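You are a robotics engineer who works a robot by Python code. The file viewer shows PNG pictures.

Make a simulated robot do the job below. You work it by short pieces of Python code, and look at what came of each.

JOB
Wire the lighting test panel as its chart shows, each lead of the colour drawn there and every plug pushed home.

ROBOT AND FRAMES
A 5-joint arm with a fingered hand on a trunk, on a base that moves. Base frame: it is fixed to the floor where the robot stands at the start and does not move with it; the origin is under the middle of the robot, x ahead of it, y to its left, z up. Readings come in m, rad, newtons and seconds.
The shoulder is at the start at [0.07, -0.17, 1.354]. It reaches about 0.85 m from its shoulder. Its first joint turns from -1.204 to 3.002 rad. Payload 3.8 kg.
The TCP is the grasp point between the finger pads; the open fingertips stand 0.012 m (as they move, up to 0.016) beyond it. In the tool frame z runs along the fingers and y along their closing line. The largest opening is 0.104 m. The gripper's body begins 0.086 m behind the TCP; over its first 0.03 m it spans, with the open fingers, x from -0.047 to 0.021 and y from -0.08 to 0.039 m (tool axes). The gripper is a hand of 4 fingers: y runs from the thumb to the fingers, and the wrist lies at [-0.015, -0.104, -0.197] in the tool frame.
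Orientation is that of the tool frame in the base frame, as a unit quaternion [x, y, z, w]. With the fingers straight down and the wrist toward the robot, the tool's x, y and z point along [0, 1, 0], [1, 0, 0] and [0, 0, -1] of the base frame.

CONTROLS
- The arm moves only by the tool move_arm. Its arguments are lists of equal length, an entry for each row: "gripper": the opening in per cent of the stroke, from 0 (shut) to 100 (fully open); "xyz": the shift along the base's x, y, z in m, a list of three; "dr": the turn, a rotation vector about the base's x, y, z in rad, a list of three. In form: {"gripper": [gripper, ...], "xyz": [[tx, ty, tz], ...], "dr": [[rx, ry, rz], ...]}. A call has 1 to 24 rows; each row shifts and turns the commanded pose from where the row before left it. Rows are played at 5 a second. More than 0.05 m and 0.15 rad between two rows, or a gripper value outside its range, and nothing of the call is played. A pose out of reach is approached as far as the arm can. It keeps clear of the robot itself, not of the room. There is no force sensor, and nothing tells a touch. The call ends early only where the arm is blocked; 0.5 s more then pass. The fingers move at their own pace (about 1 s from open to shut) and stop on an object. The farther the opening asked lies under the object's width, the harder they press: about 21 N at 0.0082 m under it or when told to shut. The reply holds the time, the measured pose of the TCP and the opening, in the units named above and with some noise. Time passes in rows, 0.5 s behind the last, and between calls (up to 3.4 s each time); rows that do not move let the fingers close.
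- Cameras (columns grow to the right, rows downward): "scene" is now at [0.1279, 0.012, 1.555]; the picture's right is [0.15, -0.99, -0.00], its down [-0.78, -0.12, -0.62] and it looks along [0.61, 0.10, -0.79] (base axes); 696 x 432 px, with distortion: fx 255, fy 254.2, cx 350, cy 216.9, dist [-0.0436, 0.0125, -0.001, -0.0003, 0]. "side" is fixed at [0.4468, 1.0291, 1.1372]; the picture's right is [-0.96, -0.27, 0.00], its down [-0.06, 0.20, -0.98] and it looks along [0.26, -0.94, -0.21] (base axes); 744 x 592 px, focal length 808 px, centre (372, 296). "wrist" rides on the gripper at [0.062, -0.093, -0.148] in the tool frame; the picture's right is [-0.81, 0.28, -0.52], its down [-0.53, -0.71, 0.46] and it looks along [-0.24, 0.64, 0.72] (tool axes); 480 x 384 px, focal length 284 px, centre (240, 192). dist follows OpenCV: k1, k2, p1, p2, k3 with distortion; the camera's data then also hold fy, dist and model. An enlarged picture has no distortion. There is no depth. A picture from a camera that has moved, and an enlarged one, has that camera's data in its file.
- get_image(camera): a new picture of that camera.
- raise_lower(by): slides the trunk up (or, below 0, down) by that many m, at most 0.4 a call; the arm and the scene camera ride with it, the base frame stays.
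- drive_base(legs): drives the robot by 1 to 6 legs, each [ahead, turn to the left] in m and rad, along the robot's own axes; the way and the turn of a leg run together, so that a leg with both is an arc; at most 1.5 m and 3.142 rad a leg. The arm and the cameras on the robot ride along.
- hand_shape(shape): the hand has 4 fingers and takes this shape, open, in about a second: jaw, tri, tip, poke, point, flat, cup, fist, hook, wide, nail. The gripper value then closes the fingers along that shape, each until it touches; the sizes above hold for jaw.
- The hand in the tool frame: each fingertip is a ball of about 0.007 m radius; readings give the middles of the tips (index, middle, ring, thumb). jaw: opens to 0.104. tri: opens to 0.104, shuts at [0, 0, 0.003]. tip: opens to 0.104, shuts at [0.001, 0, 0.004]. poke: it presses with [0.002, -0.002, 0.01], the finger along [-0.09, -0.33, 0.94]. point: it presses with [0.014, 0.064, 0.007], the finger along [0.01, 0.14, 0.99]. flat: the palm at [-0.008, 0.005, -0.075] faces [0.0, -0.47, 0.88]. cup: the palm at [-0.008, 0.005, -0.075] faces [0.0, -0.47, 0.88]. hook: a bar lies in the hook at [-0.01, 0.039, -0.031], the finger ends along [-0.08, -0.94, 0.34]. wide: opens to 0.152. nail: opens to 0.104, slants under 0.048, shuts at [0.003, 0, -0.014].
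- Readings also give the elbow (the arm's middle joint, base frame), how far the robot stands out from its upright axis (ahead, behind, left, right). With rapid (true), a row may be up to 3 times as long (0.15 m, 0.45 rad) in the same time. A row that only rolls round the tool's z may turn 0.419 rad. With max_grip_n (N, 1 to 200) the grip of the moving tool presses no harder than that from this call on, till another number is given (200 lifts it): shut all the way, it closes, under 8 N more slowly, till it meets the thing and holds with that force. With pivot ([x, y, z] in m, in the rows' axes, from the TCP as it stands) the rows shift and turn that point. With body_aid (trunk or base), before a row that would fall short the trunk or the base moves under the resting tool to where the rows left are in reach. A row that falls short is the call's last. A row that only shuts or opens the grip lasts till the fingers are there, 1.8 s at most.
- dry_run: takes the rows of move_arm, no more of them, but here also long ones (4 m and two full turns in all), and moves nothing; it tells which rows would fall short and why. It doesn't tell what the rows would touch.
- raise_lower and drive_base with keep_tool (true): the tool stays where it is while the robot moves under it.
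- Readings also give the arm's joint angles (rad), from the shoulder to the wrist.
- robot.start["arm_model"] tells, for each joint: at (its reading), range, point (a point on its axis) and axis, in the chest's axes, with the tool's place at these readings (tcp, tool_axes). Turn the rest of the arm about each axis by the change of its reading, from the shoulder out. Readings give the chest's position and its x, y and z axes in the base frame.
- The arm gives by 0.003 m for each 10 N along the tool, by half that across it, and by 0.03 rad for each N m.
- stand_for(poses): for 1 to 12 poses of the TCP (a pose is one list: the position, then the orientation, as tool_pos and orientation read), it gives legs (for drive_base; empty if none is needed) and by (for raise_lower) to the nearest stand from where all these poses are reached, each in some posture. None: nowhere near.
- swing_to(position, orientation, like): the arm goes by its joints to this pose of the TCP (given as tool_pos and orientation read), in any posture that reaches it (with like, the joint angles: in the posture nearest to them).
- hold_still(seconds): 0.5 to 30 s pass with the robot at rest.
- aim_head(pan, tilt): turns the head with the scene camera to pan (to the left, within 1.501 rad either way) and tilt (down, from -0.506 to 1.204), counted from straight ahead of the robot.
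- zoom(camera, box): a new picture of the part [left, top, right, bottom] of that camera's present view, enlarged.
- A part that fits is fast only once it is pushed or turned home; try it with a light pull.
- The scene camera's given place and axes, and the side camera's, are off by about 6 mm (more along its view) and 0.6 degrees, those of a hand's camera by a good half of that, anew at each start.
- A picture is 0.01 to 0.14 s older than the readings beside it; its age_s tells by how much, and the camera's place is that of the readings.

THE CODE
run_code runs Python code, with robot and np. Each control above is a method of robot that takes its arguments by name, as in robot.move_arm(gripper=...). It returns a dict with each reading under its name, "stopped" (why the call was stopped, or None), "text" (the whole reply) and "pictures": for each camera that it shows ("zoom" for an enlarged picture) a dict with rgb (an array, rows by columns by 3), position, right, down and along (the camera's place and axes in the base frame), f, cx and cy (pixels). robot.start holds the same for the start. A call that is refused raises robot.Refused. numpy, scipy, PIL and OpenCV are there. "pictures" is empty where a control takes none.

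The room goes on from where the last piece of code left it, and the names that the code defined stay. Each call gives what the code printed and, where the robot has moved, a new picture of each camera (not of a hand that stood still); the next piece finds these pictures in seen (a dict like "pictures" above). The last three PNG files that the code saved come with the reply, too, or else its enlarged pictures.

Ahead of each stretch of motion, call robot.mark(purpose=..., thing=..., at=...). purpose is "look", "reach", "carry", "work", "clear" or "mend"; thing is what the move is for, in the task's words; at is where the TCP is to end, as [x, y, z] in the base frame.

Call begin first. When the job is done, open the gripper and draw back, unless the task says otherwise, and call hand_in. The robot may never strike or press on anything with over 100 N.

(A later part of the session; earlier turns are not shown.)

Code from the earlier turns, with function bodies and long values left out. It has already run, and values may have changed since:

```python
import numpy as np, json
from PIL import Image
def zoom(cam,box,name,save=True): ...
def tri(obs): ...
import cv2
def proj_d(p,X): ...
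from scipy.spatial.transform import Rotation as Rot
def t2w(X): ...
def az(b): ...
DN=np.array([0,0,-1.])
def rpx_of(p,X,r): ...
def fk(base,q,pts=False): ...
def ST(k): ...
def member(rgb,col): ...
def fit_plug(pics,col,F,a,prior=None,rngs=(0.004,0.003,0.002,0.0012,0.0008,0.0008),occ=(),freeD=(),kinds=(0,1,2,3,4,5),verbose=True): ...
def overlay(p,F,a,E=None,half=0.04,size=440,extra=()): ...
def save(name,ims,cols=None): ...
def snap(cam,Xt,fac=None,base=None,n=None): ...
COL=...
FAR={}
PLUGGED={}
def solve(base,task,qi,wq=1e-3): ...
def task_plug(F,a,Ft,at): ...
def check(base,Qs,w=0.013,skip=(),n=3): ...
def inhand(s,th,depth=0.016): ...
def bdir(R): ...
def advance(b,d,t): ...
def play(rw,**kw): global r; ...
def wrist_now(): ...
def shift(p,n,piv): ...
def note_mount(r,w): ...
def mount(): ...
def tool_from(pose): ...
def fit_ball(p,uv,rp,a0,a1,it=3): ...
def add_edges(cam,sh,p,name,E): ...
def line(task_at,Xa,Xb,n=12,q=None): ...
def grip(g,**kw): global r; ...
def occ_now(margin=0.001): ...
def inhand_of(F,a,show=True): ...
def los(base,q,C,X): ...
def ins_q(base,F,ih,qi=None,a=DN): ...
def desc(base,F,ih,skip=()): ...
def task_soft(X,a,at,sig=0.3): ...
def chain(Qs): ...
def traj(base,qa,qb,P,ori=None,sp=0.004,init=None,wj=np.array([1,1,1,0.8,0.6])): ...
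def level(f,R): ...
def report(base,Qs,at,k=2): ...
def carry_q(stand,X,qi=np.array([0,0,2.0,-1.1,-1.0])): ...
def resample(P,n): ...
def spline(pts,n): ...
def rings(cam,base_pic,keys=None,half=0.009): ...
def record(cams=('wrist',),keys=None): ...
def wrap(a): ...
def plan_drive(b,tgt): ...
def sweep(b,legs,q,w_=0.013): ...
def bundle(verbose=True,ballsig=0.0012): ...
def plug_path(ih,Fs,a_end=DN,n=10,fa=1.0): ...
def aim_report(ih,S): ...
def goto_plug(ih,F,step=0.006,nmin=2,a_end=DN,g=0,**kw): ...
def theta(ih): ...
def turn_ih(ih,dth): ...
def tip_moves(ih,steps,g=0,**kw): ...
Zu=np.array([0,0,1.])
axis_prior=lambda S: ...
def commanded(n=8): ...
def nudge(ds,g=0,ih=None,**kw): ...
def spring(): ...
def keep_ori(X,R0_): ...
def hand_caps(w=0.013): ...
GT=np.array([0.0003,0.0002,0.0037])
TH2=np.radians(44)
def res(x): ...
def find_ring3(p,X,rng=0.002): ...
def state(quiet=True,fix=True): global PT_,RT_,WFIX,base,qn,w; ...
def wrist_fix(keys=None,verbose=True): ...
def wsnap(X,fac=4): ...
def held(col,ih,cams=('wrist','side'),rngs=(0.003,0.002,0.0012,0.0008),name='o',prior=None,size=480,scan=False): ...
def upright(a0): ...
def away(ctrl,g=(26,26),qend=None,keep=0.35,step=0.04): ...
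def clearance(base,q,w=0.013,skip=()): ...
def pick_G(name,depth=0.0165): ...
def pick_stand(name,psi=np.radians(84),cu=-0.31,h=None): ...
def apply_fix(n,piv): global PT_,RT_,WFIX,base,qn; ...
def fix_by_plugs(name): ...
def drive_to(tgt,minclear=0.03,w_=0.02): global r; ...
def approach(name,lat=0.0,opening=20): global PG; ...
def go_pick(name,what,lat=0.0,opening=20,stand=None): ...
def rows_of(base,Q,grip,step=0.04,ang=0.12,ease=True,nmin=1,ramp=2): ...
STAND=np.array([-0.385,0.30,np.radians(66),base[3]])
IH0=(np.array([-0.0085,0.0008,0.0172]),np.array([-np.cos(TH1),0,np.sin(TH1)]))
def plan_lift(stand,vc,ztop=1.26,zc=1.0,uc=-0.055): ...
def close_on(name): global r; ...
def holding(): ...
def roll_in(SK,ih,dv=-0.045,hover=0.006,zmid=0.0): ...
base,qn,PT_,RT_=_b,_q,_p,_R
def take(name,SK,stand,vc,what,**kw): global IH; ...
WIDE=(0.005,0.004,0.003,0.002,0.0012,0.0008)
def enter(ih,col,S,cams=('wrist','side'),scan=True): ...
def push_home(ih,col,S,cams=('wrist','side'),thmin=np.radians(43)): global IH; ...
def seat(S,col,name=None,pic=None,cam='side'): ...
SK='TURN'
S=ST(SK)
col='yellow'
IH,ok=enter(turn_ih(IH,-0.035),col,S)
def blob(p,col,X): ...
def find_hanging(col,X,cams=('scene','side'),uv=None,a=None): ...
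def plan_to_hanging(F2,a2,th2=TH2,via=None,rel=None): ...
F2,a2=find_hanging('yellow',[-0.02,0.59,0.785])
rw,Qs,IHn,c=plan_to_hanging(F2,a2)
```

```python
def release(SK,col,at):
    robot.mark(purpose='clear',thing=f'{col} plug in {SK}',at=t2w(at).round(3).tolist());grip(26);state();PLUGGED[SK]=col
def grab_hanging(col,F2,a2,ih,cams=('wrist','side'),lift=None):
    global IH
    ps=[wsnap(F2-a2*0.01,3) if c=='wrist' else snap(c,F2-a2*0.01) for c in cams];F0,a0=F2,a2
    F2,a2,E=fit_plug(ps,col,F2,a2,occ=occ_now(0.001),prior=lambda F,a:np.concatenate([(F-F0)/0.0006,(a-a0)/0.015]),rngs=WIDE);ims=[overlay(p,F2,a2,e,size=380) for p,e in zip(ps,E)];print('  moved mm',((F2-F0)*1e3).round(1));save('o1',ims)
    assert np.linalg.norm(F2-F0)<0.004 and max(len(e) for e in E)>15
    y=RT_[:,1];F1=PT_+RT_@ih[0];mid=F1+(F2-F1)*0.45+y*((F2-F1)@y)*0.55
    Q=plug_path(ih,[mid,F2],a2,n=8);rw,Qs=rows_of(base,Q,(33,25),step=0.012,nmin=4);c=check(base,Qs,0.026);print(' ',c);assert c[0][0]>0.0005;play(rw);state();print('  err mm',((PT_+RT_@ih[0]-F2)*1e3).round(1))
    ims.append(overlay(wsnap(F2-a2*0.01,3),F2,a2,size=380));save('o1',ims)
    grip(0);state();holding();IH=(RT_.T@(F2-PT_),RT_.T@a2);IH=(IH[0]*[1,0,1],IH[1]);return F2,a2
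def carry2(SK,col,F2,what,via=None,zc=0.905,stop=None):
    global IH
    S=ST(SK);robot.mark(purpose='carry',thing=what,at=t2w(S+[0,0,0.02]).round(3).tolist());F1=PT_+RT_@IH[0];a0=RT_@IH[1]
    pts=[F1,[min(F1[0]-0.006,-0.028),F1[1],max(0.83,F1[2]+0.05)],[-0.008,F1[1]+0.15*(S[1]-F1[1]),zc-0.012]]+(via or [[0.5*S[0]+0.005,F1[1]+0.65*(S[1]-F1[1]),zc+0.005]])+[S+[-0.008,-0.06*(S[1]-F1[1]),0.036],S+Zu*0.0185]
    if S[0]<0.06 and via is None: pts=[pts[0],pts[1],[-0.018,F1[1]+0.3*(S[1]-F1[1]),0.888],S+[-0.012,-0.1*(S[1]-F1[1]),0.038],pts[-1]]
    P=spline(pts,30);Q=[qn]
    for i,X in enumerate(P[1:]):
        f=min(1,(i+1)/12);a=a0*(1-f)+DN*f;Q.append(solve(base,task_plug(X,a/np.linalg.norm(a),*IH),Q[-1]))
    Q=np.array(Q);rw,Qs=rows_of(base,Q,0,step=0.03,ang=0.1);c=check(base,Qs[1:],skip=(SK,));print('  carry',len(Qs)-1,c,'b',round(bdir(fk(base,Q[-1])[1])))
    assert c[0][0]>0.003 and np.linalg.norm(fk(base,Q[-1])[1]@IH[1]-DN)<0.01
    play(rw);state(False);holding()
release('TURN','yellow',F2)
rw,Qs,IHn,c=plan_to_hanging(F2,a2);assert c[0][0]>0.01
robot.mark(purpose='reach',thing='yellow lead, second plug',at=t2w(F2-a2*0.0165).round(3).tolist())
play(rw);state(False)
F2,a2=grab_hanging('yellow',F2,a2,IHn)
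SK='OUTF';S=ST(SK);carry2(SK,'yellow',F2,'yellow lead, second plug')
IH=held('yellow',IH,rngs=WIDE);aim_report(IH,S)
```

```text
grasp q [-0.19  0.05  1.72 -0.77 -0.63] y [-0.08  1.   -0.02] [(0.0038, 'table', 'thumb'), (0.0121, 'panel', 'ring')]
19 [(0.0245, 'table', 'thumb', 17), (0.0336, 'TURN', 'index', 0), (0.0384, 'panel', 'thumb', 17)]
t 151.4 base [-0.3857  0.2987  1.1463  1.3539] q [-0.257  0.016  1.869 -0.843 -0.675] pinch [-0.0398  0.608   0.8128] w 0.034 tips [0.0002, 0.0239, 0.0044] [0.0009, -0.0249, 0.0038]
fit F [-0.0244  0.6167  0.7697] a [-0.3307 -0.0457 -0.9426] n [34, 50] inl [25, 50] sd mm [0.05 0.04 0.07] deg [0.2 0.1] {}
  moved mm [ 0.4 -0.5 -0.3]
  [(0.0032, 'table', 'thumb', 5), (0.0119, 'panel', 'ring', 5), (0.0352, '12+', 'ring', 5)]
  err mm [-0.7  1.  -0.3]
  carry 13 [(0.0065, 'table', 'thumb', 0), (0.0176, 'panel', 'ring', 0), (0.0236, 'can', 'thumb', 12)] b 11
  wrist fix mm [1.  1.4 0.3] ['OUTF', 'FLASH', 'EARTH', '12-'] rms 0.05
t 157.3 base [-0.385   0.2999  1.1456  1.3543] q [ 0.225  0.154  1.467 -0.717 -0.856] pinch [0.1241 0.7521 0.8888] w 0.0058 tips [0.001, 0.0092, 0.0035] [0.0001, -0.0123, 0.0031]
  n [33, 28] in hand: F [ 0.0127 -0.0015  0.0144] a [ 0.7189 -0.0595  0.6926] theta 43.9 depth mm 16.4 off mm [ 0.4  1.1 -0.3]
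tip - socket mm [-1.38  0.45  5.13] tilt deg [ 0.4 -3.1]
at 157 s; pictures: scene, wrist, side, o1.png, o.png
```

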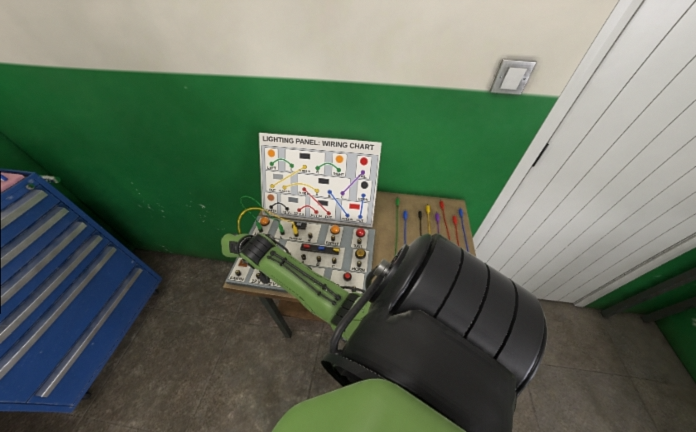

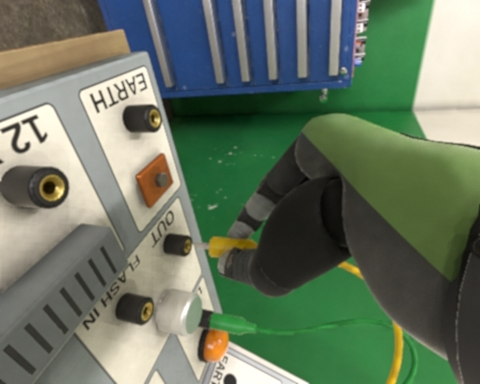

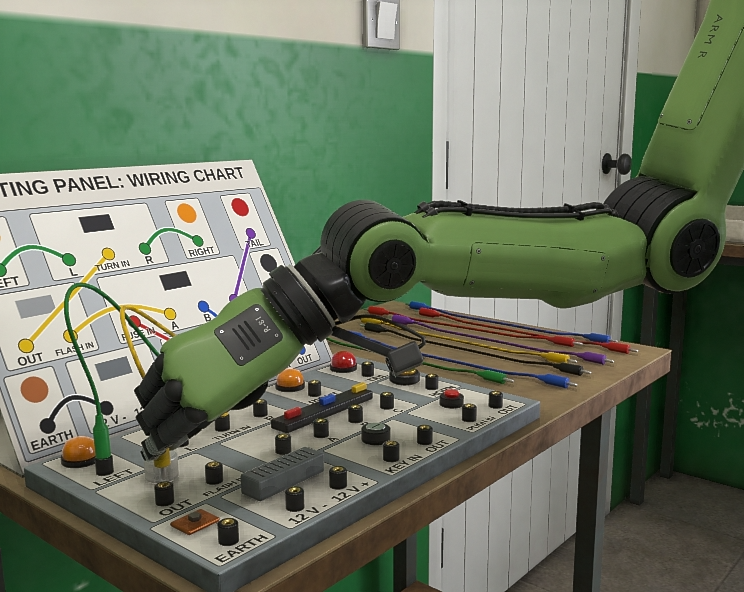

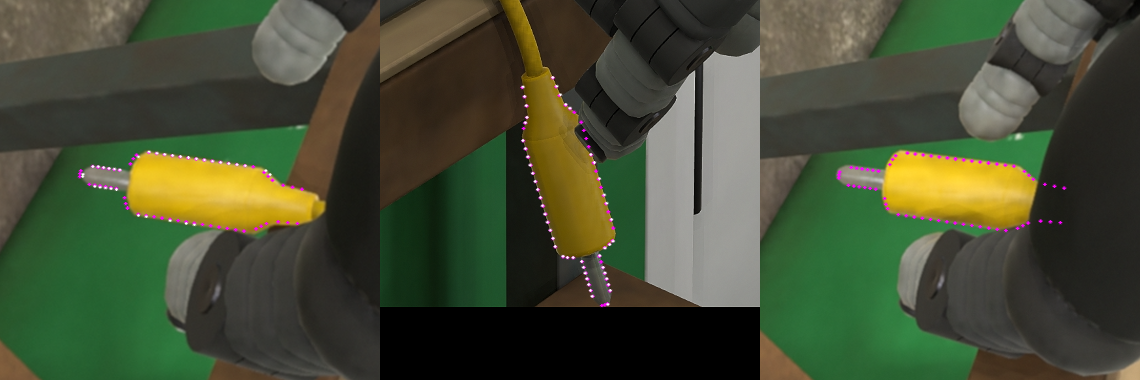

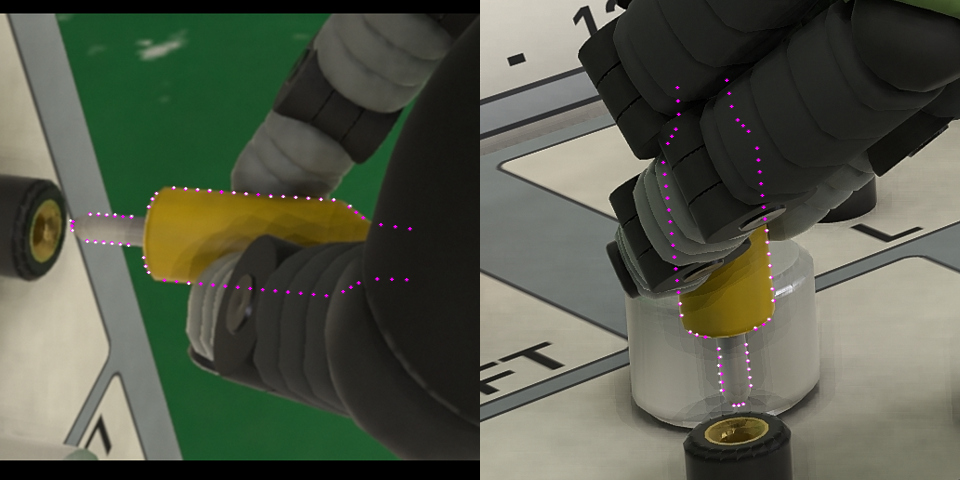

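```python
state();IH,ok=enter(IH,'yellow',S,scan=False)
if ok: print('home',push_home(IH,'yellow',S))
for q in ([-0.05,0.65,2.15,-1.2,-0.1],[0.05,0.6,2.15,-1.2,-0.1],[0.1,0.55,2.2,-1.3,-0.2],[0.1,0.6,2.1,-1.2,-0.1]): print(q,fk(base,np.array(q))[0],fk(pick_stand('grn1')[0],np.array(q))[0])
```

```text
n [34, 28] in hand: F [ 0.0127 -0.0015  0.0144] a [ 0.7188 -0.0585  0.6927] theta 43.9 depth mm 16.4 off mm [ 0.4  1.  -0.3]
tip - socket mm [-1.4   0.46  5.16] tilt deg [ 0.3 -3. ]
  clear [(0.0165, 'can', 'thumb', 3), (0.0286, 'FLASH', 'thumb', 3)]
  t 158.5 off plan mm [ 0.69 -1.22  1.55] mrad [ 1.3  0.5 -3.1] tips [0.001, 0.0092, 0.0035] [0.0009, -0.0119, 0.0024]
  n [36, 28] in hand: F [ 0.0129 -0.0008  0.0139] a [ 0.7236 -0.0111  0.6902] theta 43.6 depth mm 16.2 off mm [ 0.2  0.7 -0.2]
tip - socket mm [-0.05 -0.   -2.74] tilt deg [-0.7  1.8]
entered
  clear [(0.0122, 'can', 'thumb', 3), (0.0191, 'FLASH', 'thumb', 3)]
  t 159.6 off plan mm [-0.79  1.39  5.23] mrad [ 6.3 -5.   1.6] tips [0.001, 0.0092, 0.0035] [0.0002, -0.0111, 0.003]
  n [28, 18] in hand: F [ 0.0116 -0.0005  0.0138] a [ 0.7216 -0.0228  0.6919] theta 43.8 depth mm 15.3 off mm [-0.   0.8  0. ]
tip - socket mm [-0.17  0.09 -8.52] tilt deg [ 0.6 -0.3]
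  clear [(0.0127, 'can', 'thumb', 3), (0.0174, 'FLASH', 'thumb', 3)]
  t 160.6 off plan mm [0.1  1.05 2.73] mrad [ 3.8 -3.   1.2] tips [0.001, 0.0097, 0.004] [-0.0013, -0.0126, 0.0027]
  spring mm [-0.6 -3.7 -9.5]
  seat gap mm -0.03 tilt [-0.4 -0.3] n 13 rim 6
  clear [(0.0147, 'can', 'thumb', 0), (0.0251, 'FLASH', 'thumb', 0)]
  t 161.5 off plan mm [  0.04  -3.31 -11.54] mrad [-17.1  11.1  -0.8] tips [0.0009, 0.0088, 0.0035] [0.0023, -0.0121, 0.0032]
  spring mm [-0.3 -0.5  2. ]
  seat gap mm 0.02 tilt [-0.2  0.5] n 15 rim 6
home True
[-0.05, 0.65, 2.15, -1.2, -0.1] [0.1682 0.5931 1.0331] [0.1222 0.4326 1.0331]
[0.05, 0.6, 2.15, -1.2, -0.1] [0.1669 0.627  1.0669] [0.1103 0.4644 1.0669]
[0.1, 0.55, 2.2, -1.3, -0.2] [0.153  0.6319 1.0845] [0.0955 0.4647 1.0845]
[0.1, 0.6, 2.1, -1.2, -0.1] [0.183  0.6347 1.073 ] [0.1232 0.4767 1.073 ]
at 161 s; pictures: scene, wrist, side, o.png, o1.png
```

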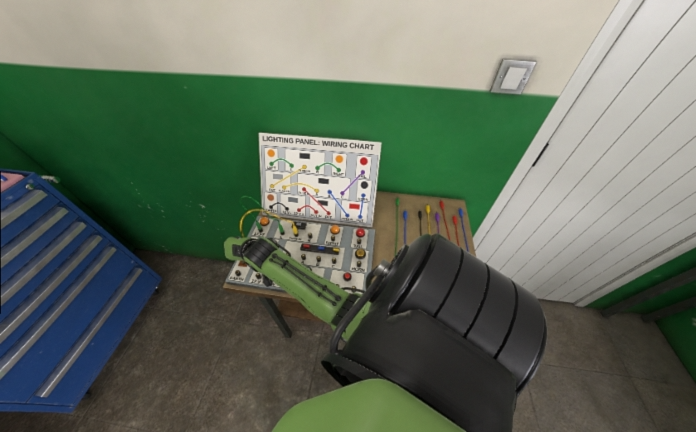

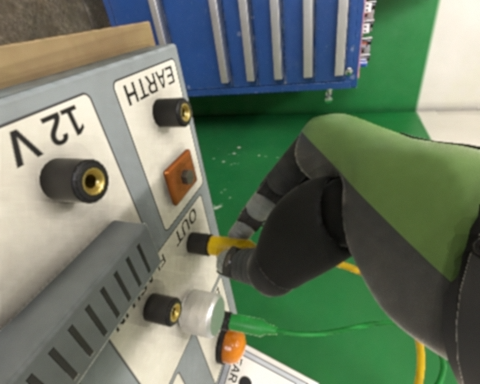

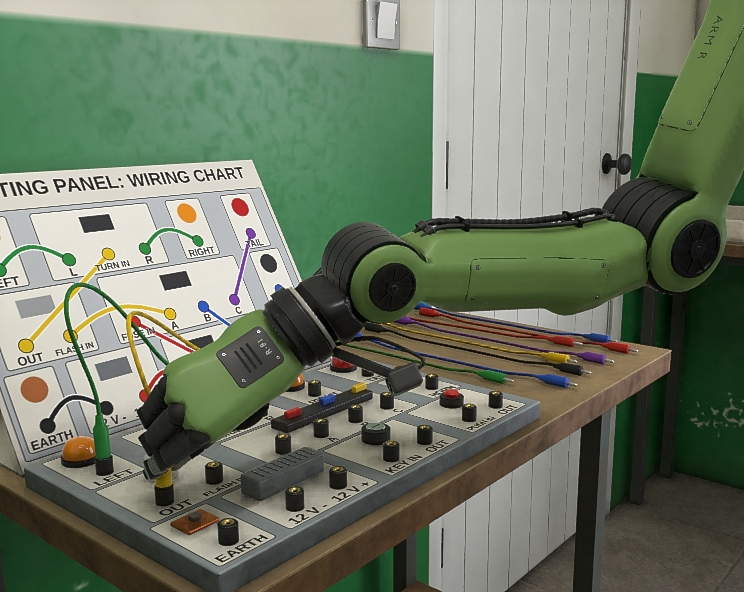

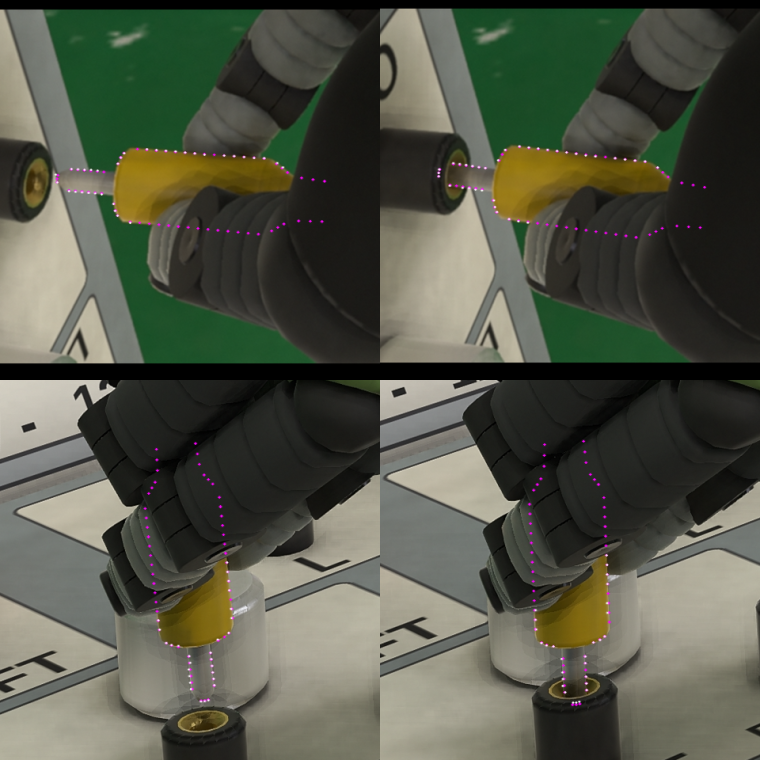

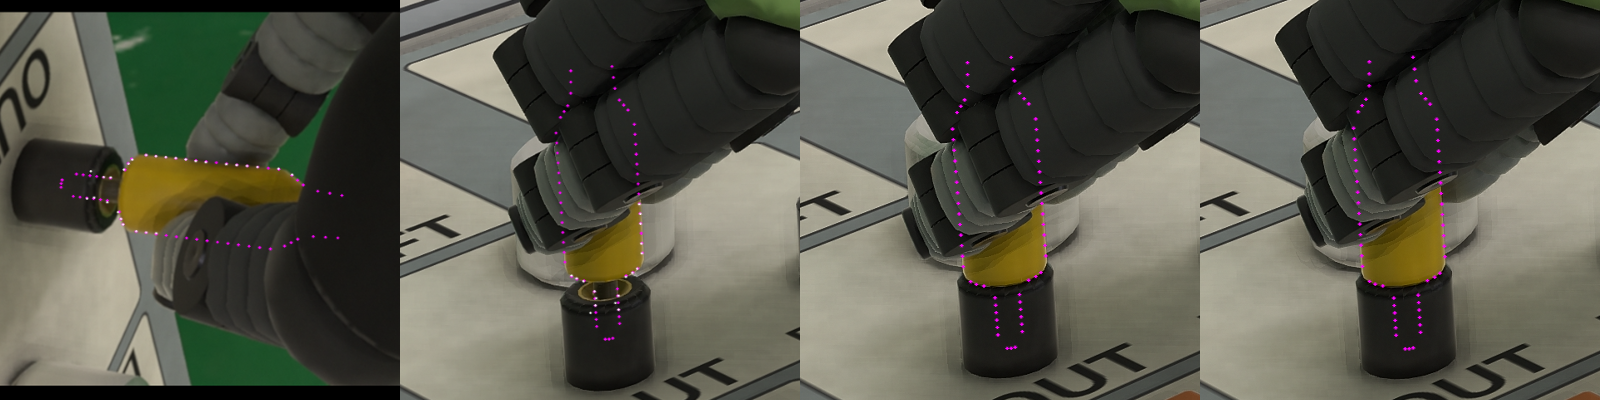

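```python
QT=np.array([0.1,0.5,2.25,-1.35,-0.2])
def leave2(SK,col,qT=None,back=0.035):
    qT=QT if qT is None else qT;pT=fk(base,qT);pT=pT[0]+pT[1]@GT
    release(SK,col,pT);G0=PT_+RT_@GT;bh=np.array([RT_[0,2],RT_[1,2],0]);bh/=np.linalg.norm(bh)
    m=G0-bh*0.075+Zu*0.1;m[1]=G0[1]+0.25*(pT[1]-G0[1]);m2=np.array([0.5*(m[0]+pT[0])-0.015,m[1]+0.5*(pT[1]-m[1]),pT[2]-0.035])
    rw,Qs=away([G0-bh*back+Zu*0.02,m,m2,pT],qend=qT);play(rw);state()
    ims=[seat(ST(SK),col)];save('o1',ims);zoom('side',[20,230,540,560],'o2')
leave2('OUTF','yellow');seat(ST('TURN'),'yellow');seat(ST('L'),'green');seat(ST('LEFT'),'green')
go_pick('grn1','green lead, first plug',opening=22)
```

```text
11 [(0.003, 'OUTF', 'thumb', 0), (0.0118, 'can', 'thumb', 0), (0.0227, 'FLASH', 'thumb', 0)]
  seat gap mm 0.11 tilt [-0.3 -0.8] n 44 rim 4
  seat gap mm 0.19 tilt [ 0.3 -0.4] n 43 rim 6
  seat gap mm 0.5 tilt [ 1.3 -0.3] n 41 rim 6
  seat gap mm 0.06 tilt [-0.7 -0.8] n 46 rim 6
legs [[-0.05, 0.746], [-0.233, 0.0], [-0.05, -0.426]] max base u -0.309 hand u -0.237 0.08 clear (0.1625, 'OUTP', 'upper')
  landed [-0.3087 -0.0193  1.4753  1.3531] wanted [-0.31   -0.0201  1.4661  1.3543] None
  theta 47.4 yaw -0.001 tilt -0.001
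  16 [(0.0138, 'grn1', 'index', 15), (0.0209, 'table', 'thumb', 15), (0.0297, 'blu1', 'thumb', 15)]
hand is off its reading by [-0.9  0.5 -0.1] mm [-0.1  0.4 -0.4] mrad; rms mm 0.17 [36, 42, 18]
t 175.6 base [-0.3082 -0.0198  1.4758  1.354 ] q [-0.141  0.873  0.862 -0.051  0.056] pinch [0.4382 0.2722 0.8279] w 0.0195 tips [-0.0006, 0.0182, 0.0043] [-0.0005, -0.019, 0.0027]
hand is off its reading by [-0.1  1.2  0.6] mm [-0.1  0.2 -0.3] mrad; rms mm 0.1 [25, 41]
  pinch - aim mm [ 0.1  1.1 -0.2]
at 176 s; pictures: scene, wrist, side, o1.png, o2.png, o.png
```

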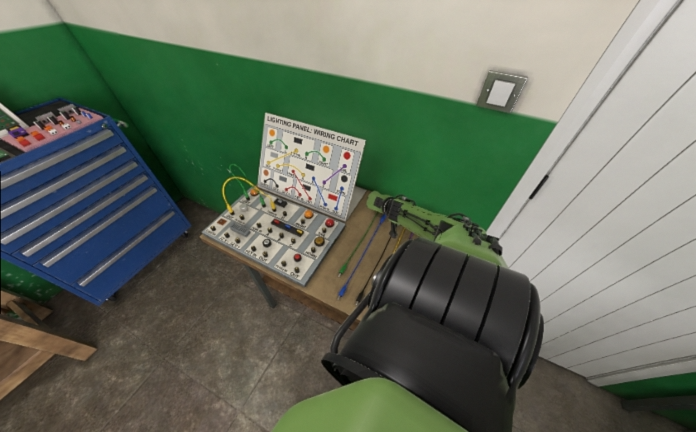

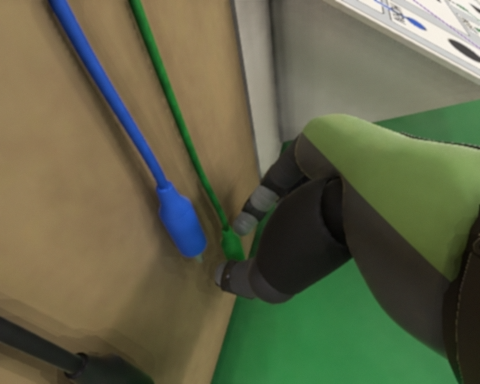

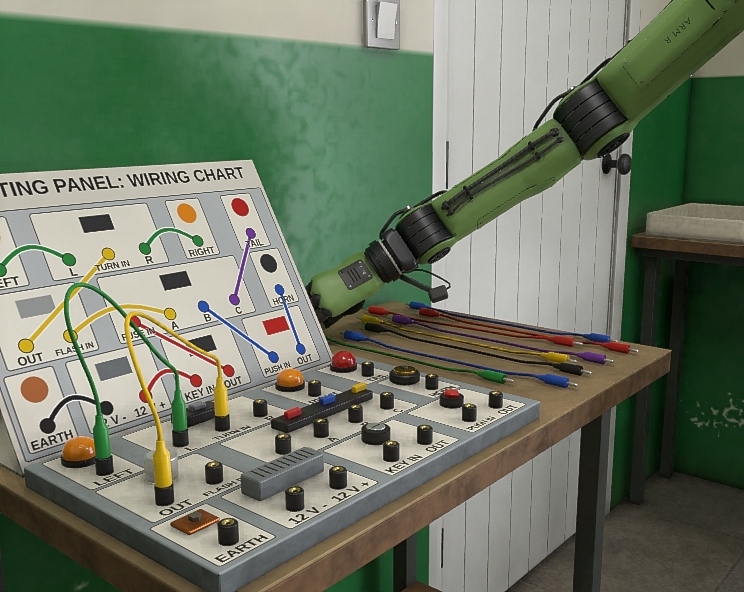

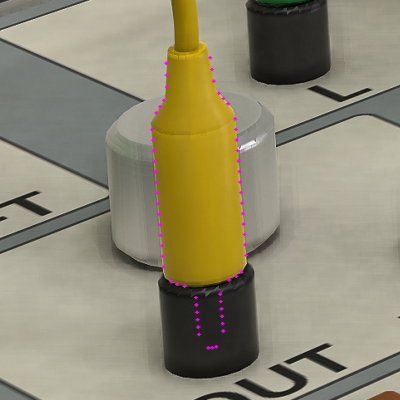

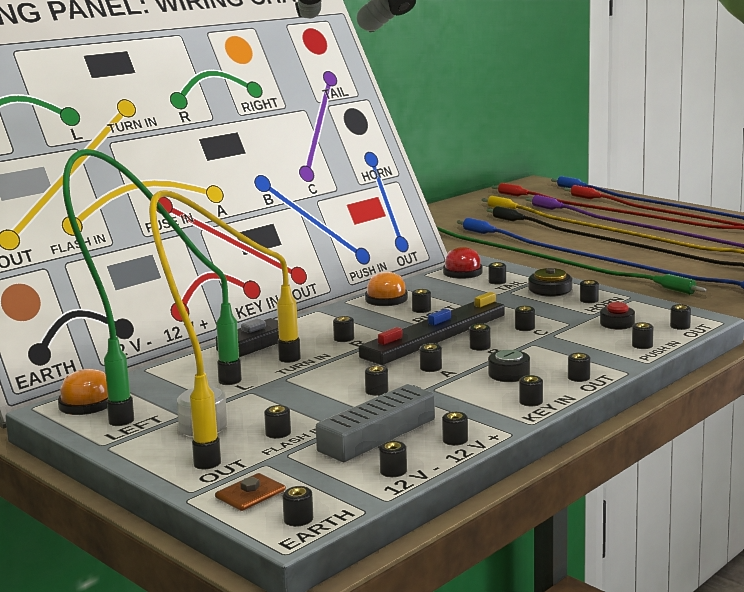

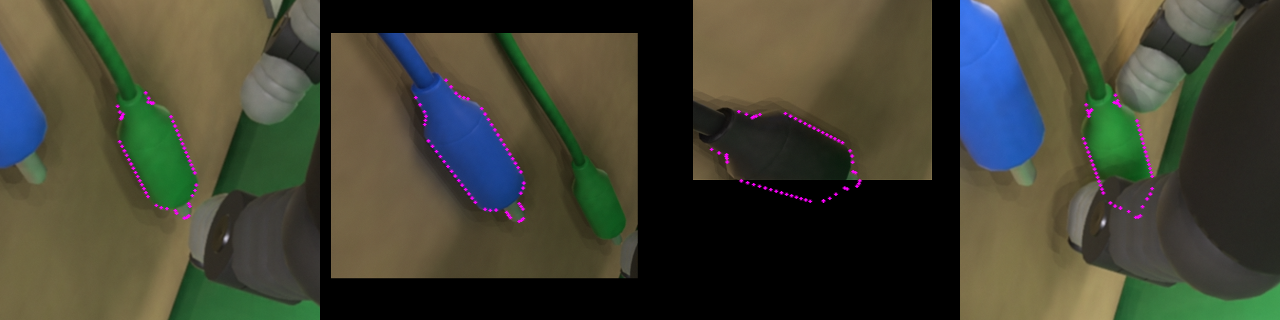

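```python
def stand_info(st,k1,k2,hang):
    print(st.round(3),'\n   ',k1,desc(st,ST(k1),IH0,(k1,)),'\n    hang',desc(st,np.array(hang),IHn),'\n   ',k2,desc(st,ST(k2),IHn,(k2,)))
STAND=np.array([-0.385,0.225,np.radians(66),base[3]]);stand_info(STAND,'R','RIGHT',[-0.02,0.565,0.77])
take('grn1','R',STAND,0.56,'green lead, first plug')
```

```text
[-0.385  0.225  1.152  1.355] 
    R b89 q[ 0.   0.5  1.5 -0.7  1.6] (0.0078, 'lampR', 'ring') see-9/18 
    hang b20 q[-0.2  0.   1.6 -0.4 -1. ] (0.0014, 'table', 'thumb') see-9/9 
    RIGHT b0 q[-0.2  0.6  1.7 -0.6 -0.3] (0.013, 'lampR', 'index') see-16/18
  closed: width 0.0042 tip gap 0.0229 pinch-aim [ 0.  -1.1  0.3]
lift rows 13 21 qc [-0.21 -0.1   2.4  -1.24 -1.02] [(0.0357, 'chart', 'mid', 1), (0.0545, 'blu1', 'thumb', 0), (0.0553, 'table', 'index', 0)] q range [-0.44 -0.13  0.87 -1.86 -1.14] [ 0.53  1.32  2.4  -0.05  0.5 ]
legs [[0.039, 0.496], [0.183, 0.0], [0.039, -0.82]] max base u -0.308 hand u -0.405 -0.056 clear (0.1589, 'KEY', 'thumb')
  landed [-0.3849  0.2251  1.1513  1.3538] wanted [-0.385   0.225   1.1519  1.3546] None
  n [21, 45] in hand: F [-0.0106  0.0006  0.0173] a [-0.7338 -0.0257  0.6789] theta 42.8 depth mm 17.5 off mm [2.2 0.8 2.4]
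at 191 s; pictures: scene, wrist, side, o2.png, o.png
```

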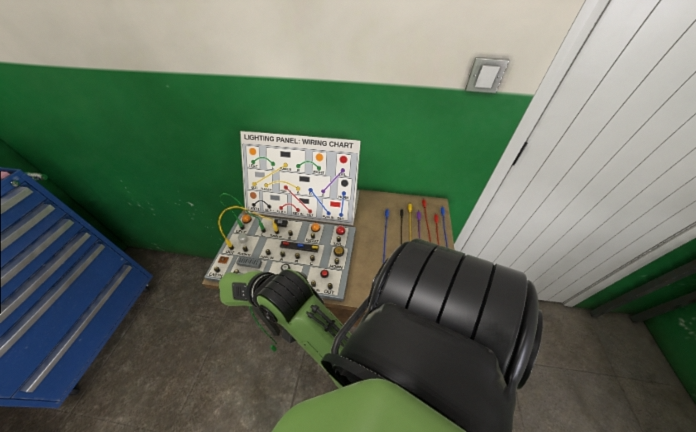

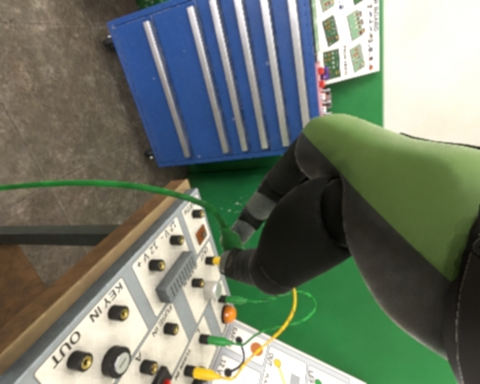

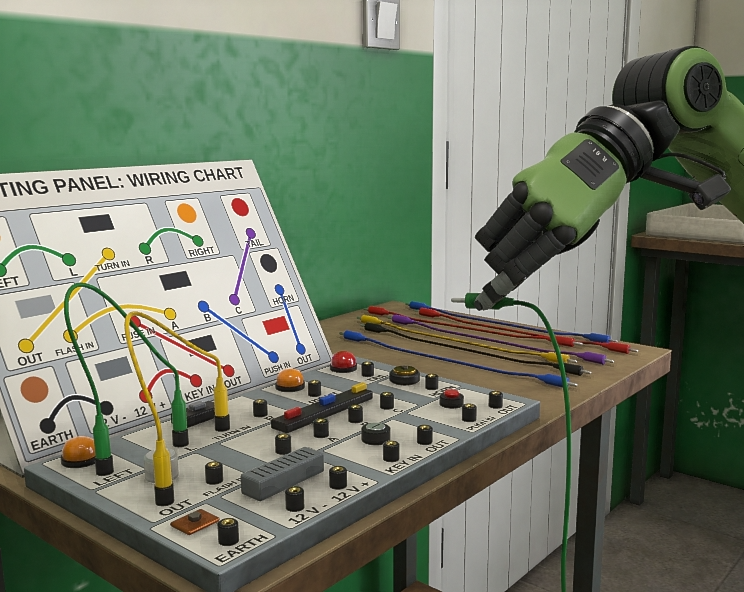

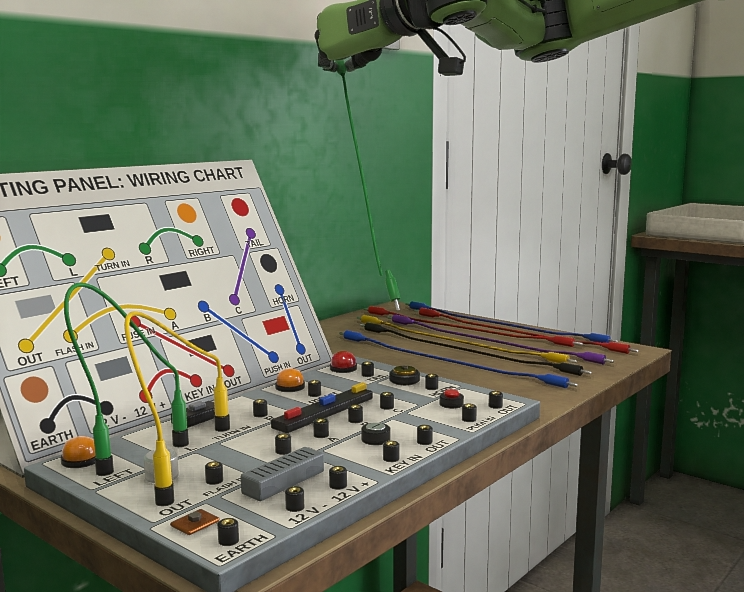

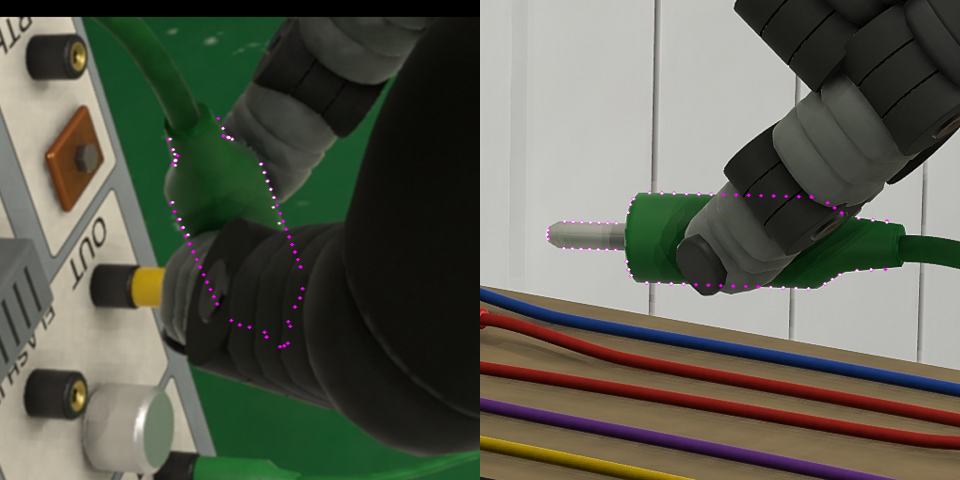

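```python
def first_in(sk,c_,thmin=np.radians(45),**kw):
    global SK,S,col,IH
    SK=sk;S=ST(SK);col=c_;state();IH=held(col,IH,scan=True);d=(IH[0]-GT)@IH[1];IH=(IH[0]-IH[1]*(d-np.clip(d,0.015,0.018)),IH[1])
    i2=turn_ih(IH,-0.06);rw,Qs,c=roll_in(SK,i2,**kw);assert c[0][0]>0.008
    play(rw);state(False);holding();IH,ok=enter(i2,col,S)
    if ok: ok=push_home(IH,col,S,thmin=thmin);print('home',ok)
    return ok
first_in('R','green',thmin=np.radians(47))
```

```text
n [18, 46] in hand: F [-0.0104  0.0008  0.0173] a [-0.7389 -0.0191  0.6736] theta 42.4 depth mm 17.4 off mm [2.3 0.9 2.5]
  roll in 22 [(0.019, 'lampR', 'ring', 22), (0.0321, 'fuses', 'thumb', 22), (0.0371, 'turnsw', 'index', 22)]
  wrist fix mm [-0.1 -0.2 -0.4] ['FLASH'] rms 0.02
t 200.9 base [-0.386   0.225   1.1515  1.3539] q [-0.067  0.57   1.491 -0.465  1.77 ] pinch [0.2086 0.565  0.8915] w 0.0056 tips [0.001, 0.0108, 0.0039] [-0.0008, -0.0106, 0.0026]
  n [20, 50] in hand: F [-0.0129  0.0015  0.0169] a [-0.8006  0.0444  0.5976] theta 36.7 depth mm 18.6 off mm [1.9 0.5 2.5]
tip - socket mm [-0.88 -2.76  5.68] tilt deg [ 3.6 -2.2]
  clear [(0.0082, 'lampR', 'ring', 3), (0.0255, 'fuses', 'thumb', 3)]
  t 205.2 off plan mm [ 1.04  0.41 -0.33] mrad [2.6 0.1 0.7] tips [0.001, 0.0108, 0.0039] [0.0007, -0.0121, 0.0027]
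  n [23, 49] in hand: F [-0.0119  0.0007  0.0157] a [-0.8191  0.0488  0.5715] theta 34.9 depth mm 17.6 off mm [1.7 0.5 2.3]
tip - socket mm [ 0.38 -0.26 -3.24] tilt deg [ 1.3 -2.3]
entered
  clear [(0.0031, 'lampR', 'ring', 5), (0.0171, 'fuses', 'thumb', 5)]
  t 206.9 off plan mm [1.41 1.37 5.12] mrad [ 9.6 -9.7  3.8] tips [0.001, 0.0108, 0.0039] [0.002, -0.0109, 0.0031]
  n [19, 41] in hand: F [-0.0084  0.0002  0.0176] a [-0.7015 -0.0281  0.7121] theta 45.4 depth mm 16.9 off mm [2.  0.7 2. ]
tip - socket mm [-0.15 -0.28 -9.23] tilt deg [-3.9 -0.7]
  clear [(0.0019, 'lampR', 'ring', 3), (0.0153, 'fuses', 'thumb', 3)]
  t 208.0 off plan mm [1.29 1.16 2.41] mrad [ 1.9  0.6 -3.9] tips [0.001, 0.0108, 0.0039] [0.002, -0.0109, 0.0031]
  spring mm [-2.6 -2.2 -8.5]
  seat gap mm 0.25 tilt [-1.7 -0.4] n 35 rim 6
  clear [(0.008, 'lampR', 'ring', 0), (0.0223, 'fuses', 'thumb', 0)]
  t 209.1 off plan mm [-2.03 -2.02 -9.89] mrad [-12.7   7.8   4. ] tips [0.001, 0.0108, 0.0039] [-0.0012, -0.0117, 0.0034]
  spring mm [-0.3  0.2  2. ]
  seat gap mm 0.2 tilt [-3.5  0.1] n 36 rim 6
home True
at 209 s; pictures: scene, wrist, side, o.png, o1.png
```

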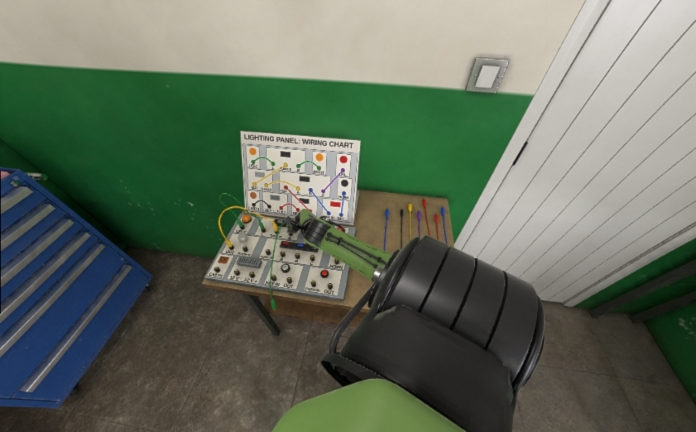

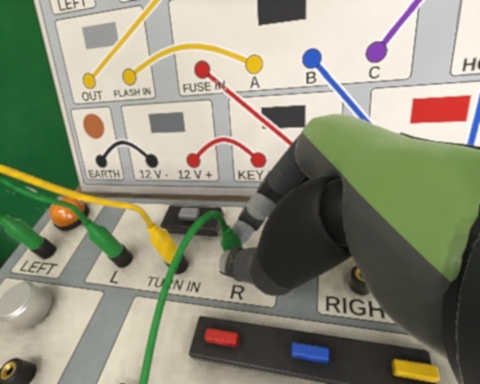

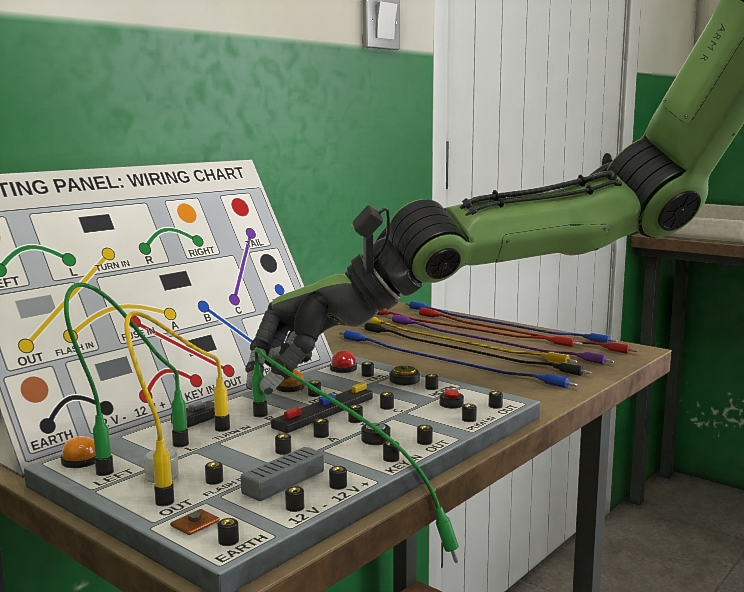

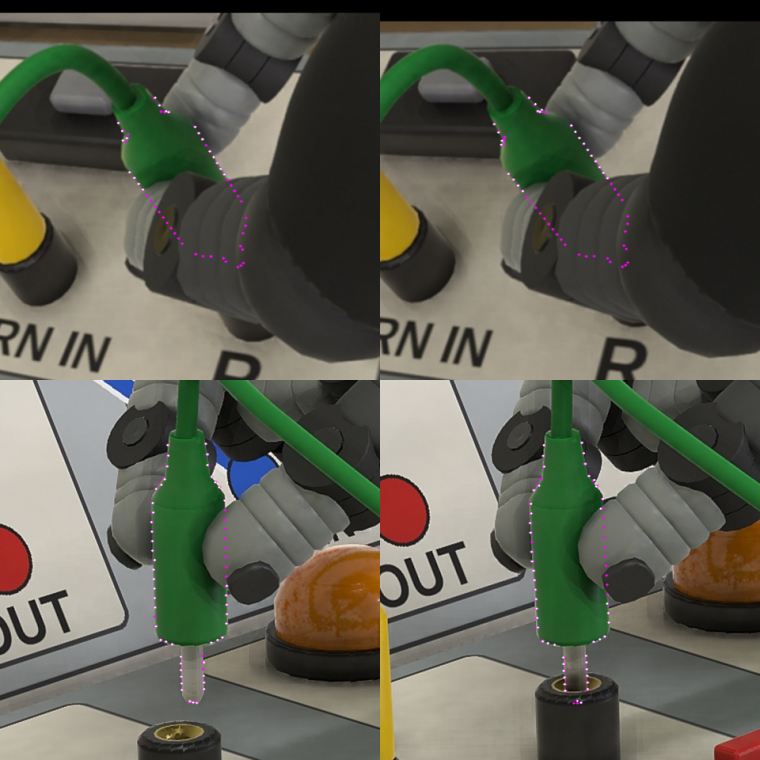

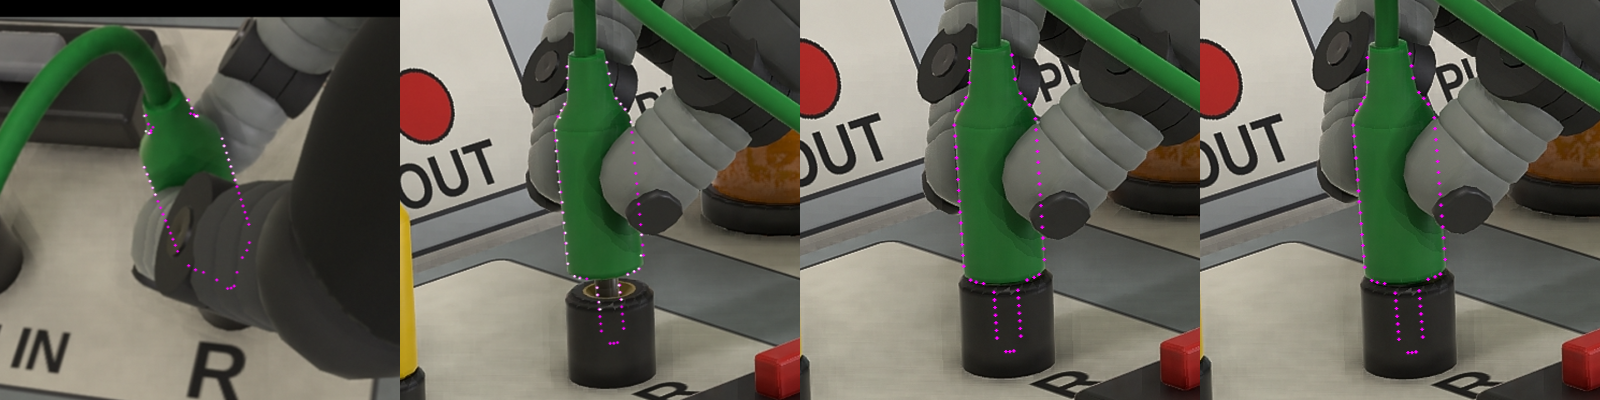

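```python
def second(sk1,sk2,c_,guess,what,cams=('scene','side'),gcams=('wrist','side'),known=None,via=None,cvia=None,th2=TH2,go_on=True):
    global SK,S,col,IH,F2,a2,IHn
    col=c_;F2,a2=known or find_hanging(col,guess,cams)
    if sk1: release(sk1,col,F2)
    rw,Qs,IHn,c=plan_to_hanging(F2,a2,th2,via);assert c[0][0]>0.008
    robot.mark(purpose='reach',thing=what,at=t2w(F2-a2*0.0165).round(3).tolist());play(rw);state(False)
    if sk1: seat(ST(sk1),col)
    F2,a2=grab_hanging(col,F2,a2,IHn,gcams);at=IH[1]+[0,-0.04-IH[1][1],0];IH=(IH[0]+[0,-0.001,0],at/np.linalg.norm(at))
    SK=sk2;S=ST(SK);carry2(SK,col,F2,what,cvia);IH=held(col,IH,rngs=WIDE);aim_report(IH,S)
    if go_on:
        IH,ok=enter(IH,col,S,scan=False)
        if ok: ok=push_home(IH,col,S);print('home',ok)
        return ok
second('R','RIGHT','green',[-0.02,0.545,0.785],'green lead, second plug',go_on=False)
```

```text
[array([335.3896, 208.4194]), array([334.3815, 412.1156])]
blob at [-0.0203  0.5647  0.7859] [0. 0.]
hanging F [-0.0256  0.5637  0.7716] a [-0.3468 -0.0748 -0.935 ] [48, 61]
grasp q [-0.12  0.03  1.68 -0.83 -0.66] y [-0.09  0.99 -0.04] [(0.0039, 'table', 'thumb'), (0.0123, 'panel', 'ring')]
19 [(0.024, 'table', 'thumb', 17), (0.0331, 'R', 'index', 0), (0.0342, 'lampR', 'index', 0)]
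t 215.1 base [-0.385   0.2246  1.1514  1.3532] q [-0.182 -0.005  1.83  -0.913 -0.7  ] pinch [-0.0406  0.5569  0.8147] w 0.0341 tips [-0.0003, 0.0242, 0.004] [-0.0004, -0.0249, 0.0028]
  seat gap mm 0.33 tilt [-1.9  0.2] n 42 rim 5
fit F [-0.0243  0.5632  0.771 ] a [-0.3241 -0.0891 -0.9418] n [18, 55] inl [13, 54] sd mm [0.03 0.03 0.06] deg [0.2 0.2] {}
  moved mm [ 1.3 -0.4 -0.7]
  [(0.0024, 'table', 'thumb', 5), (0.0133, 'panel', 'ring', 5), (0.038, 'KEY', 'ring', 5)]
  err mm [ 0.6 -0.9  0. ]
  carry 15 [(0.005, 'table', 'thumb', 0), (0.0178, 'panel', 'ring', 0), (0.0226, 'lampR', 'index', 14)] b 3
  wrist fix mm [ 0.8  1.6 -0.6] ['RIGHT', 'C', 'B', 'A'] rms 0.07
t 221.5 base [-0.3843  0.2263  1.1502  1.3534] q [-0.185  0.623  1.727 -0.635 -0.269] pinch [0.2118 0.492  0.8899] w 0.0046 tips [0.0022, 0.0097, 0.0033] [-0.0015, -0.0122, 0.0026]
  n [39, 32] in hand: F [ 0.0124 -0.0043  0.014 ] a [ 0.7052 -0.1821  0.6853] theta 44.2 depth mm 16.6 off mm [ 0.3 -0.  -0.3]
tip - socket mm [-0.84 -3.12  6.74] tilt deg [ 0.1 -8.2]
at 221 s; pictures: scene, wrist, side, o1.png, o.png
```

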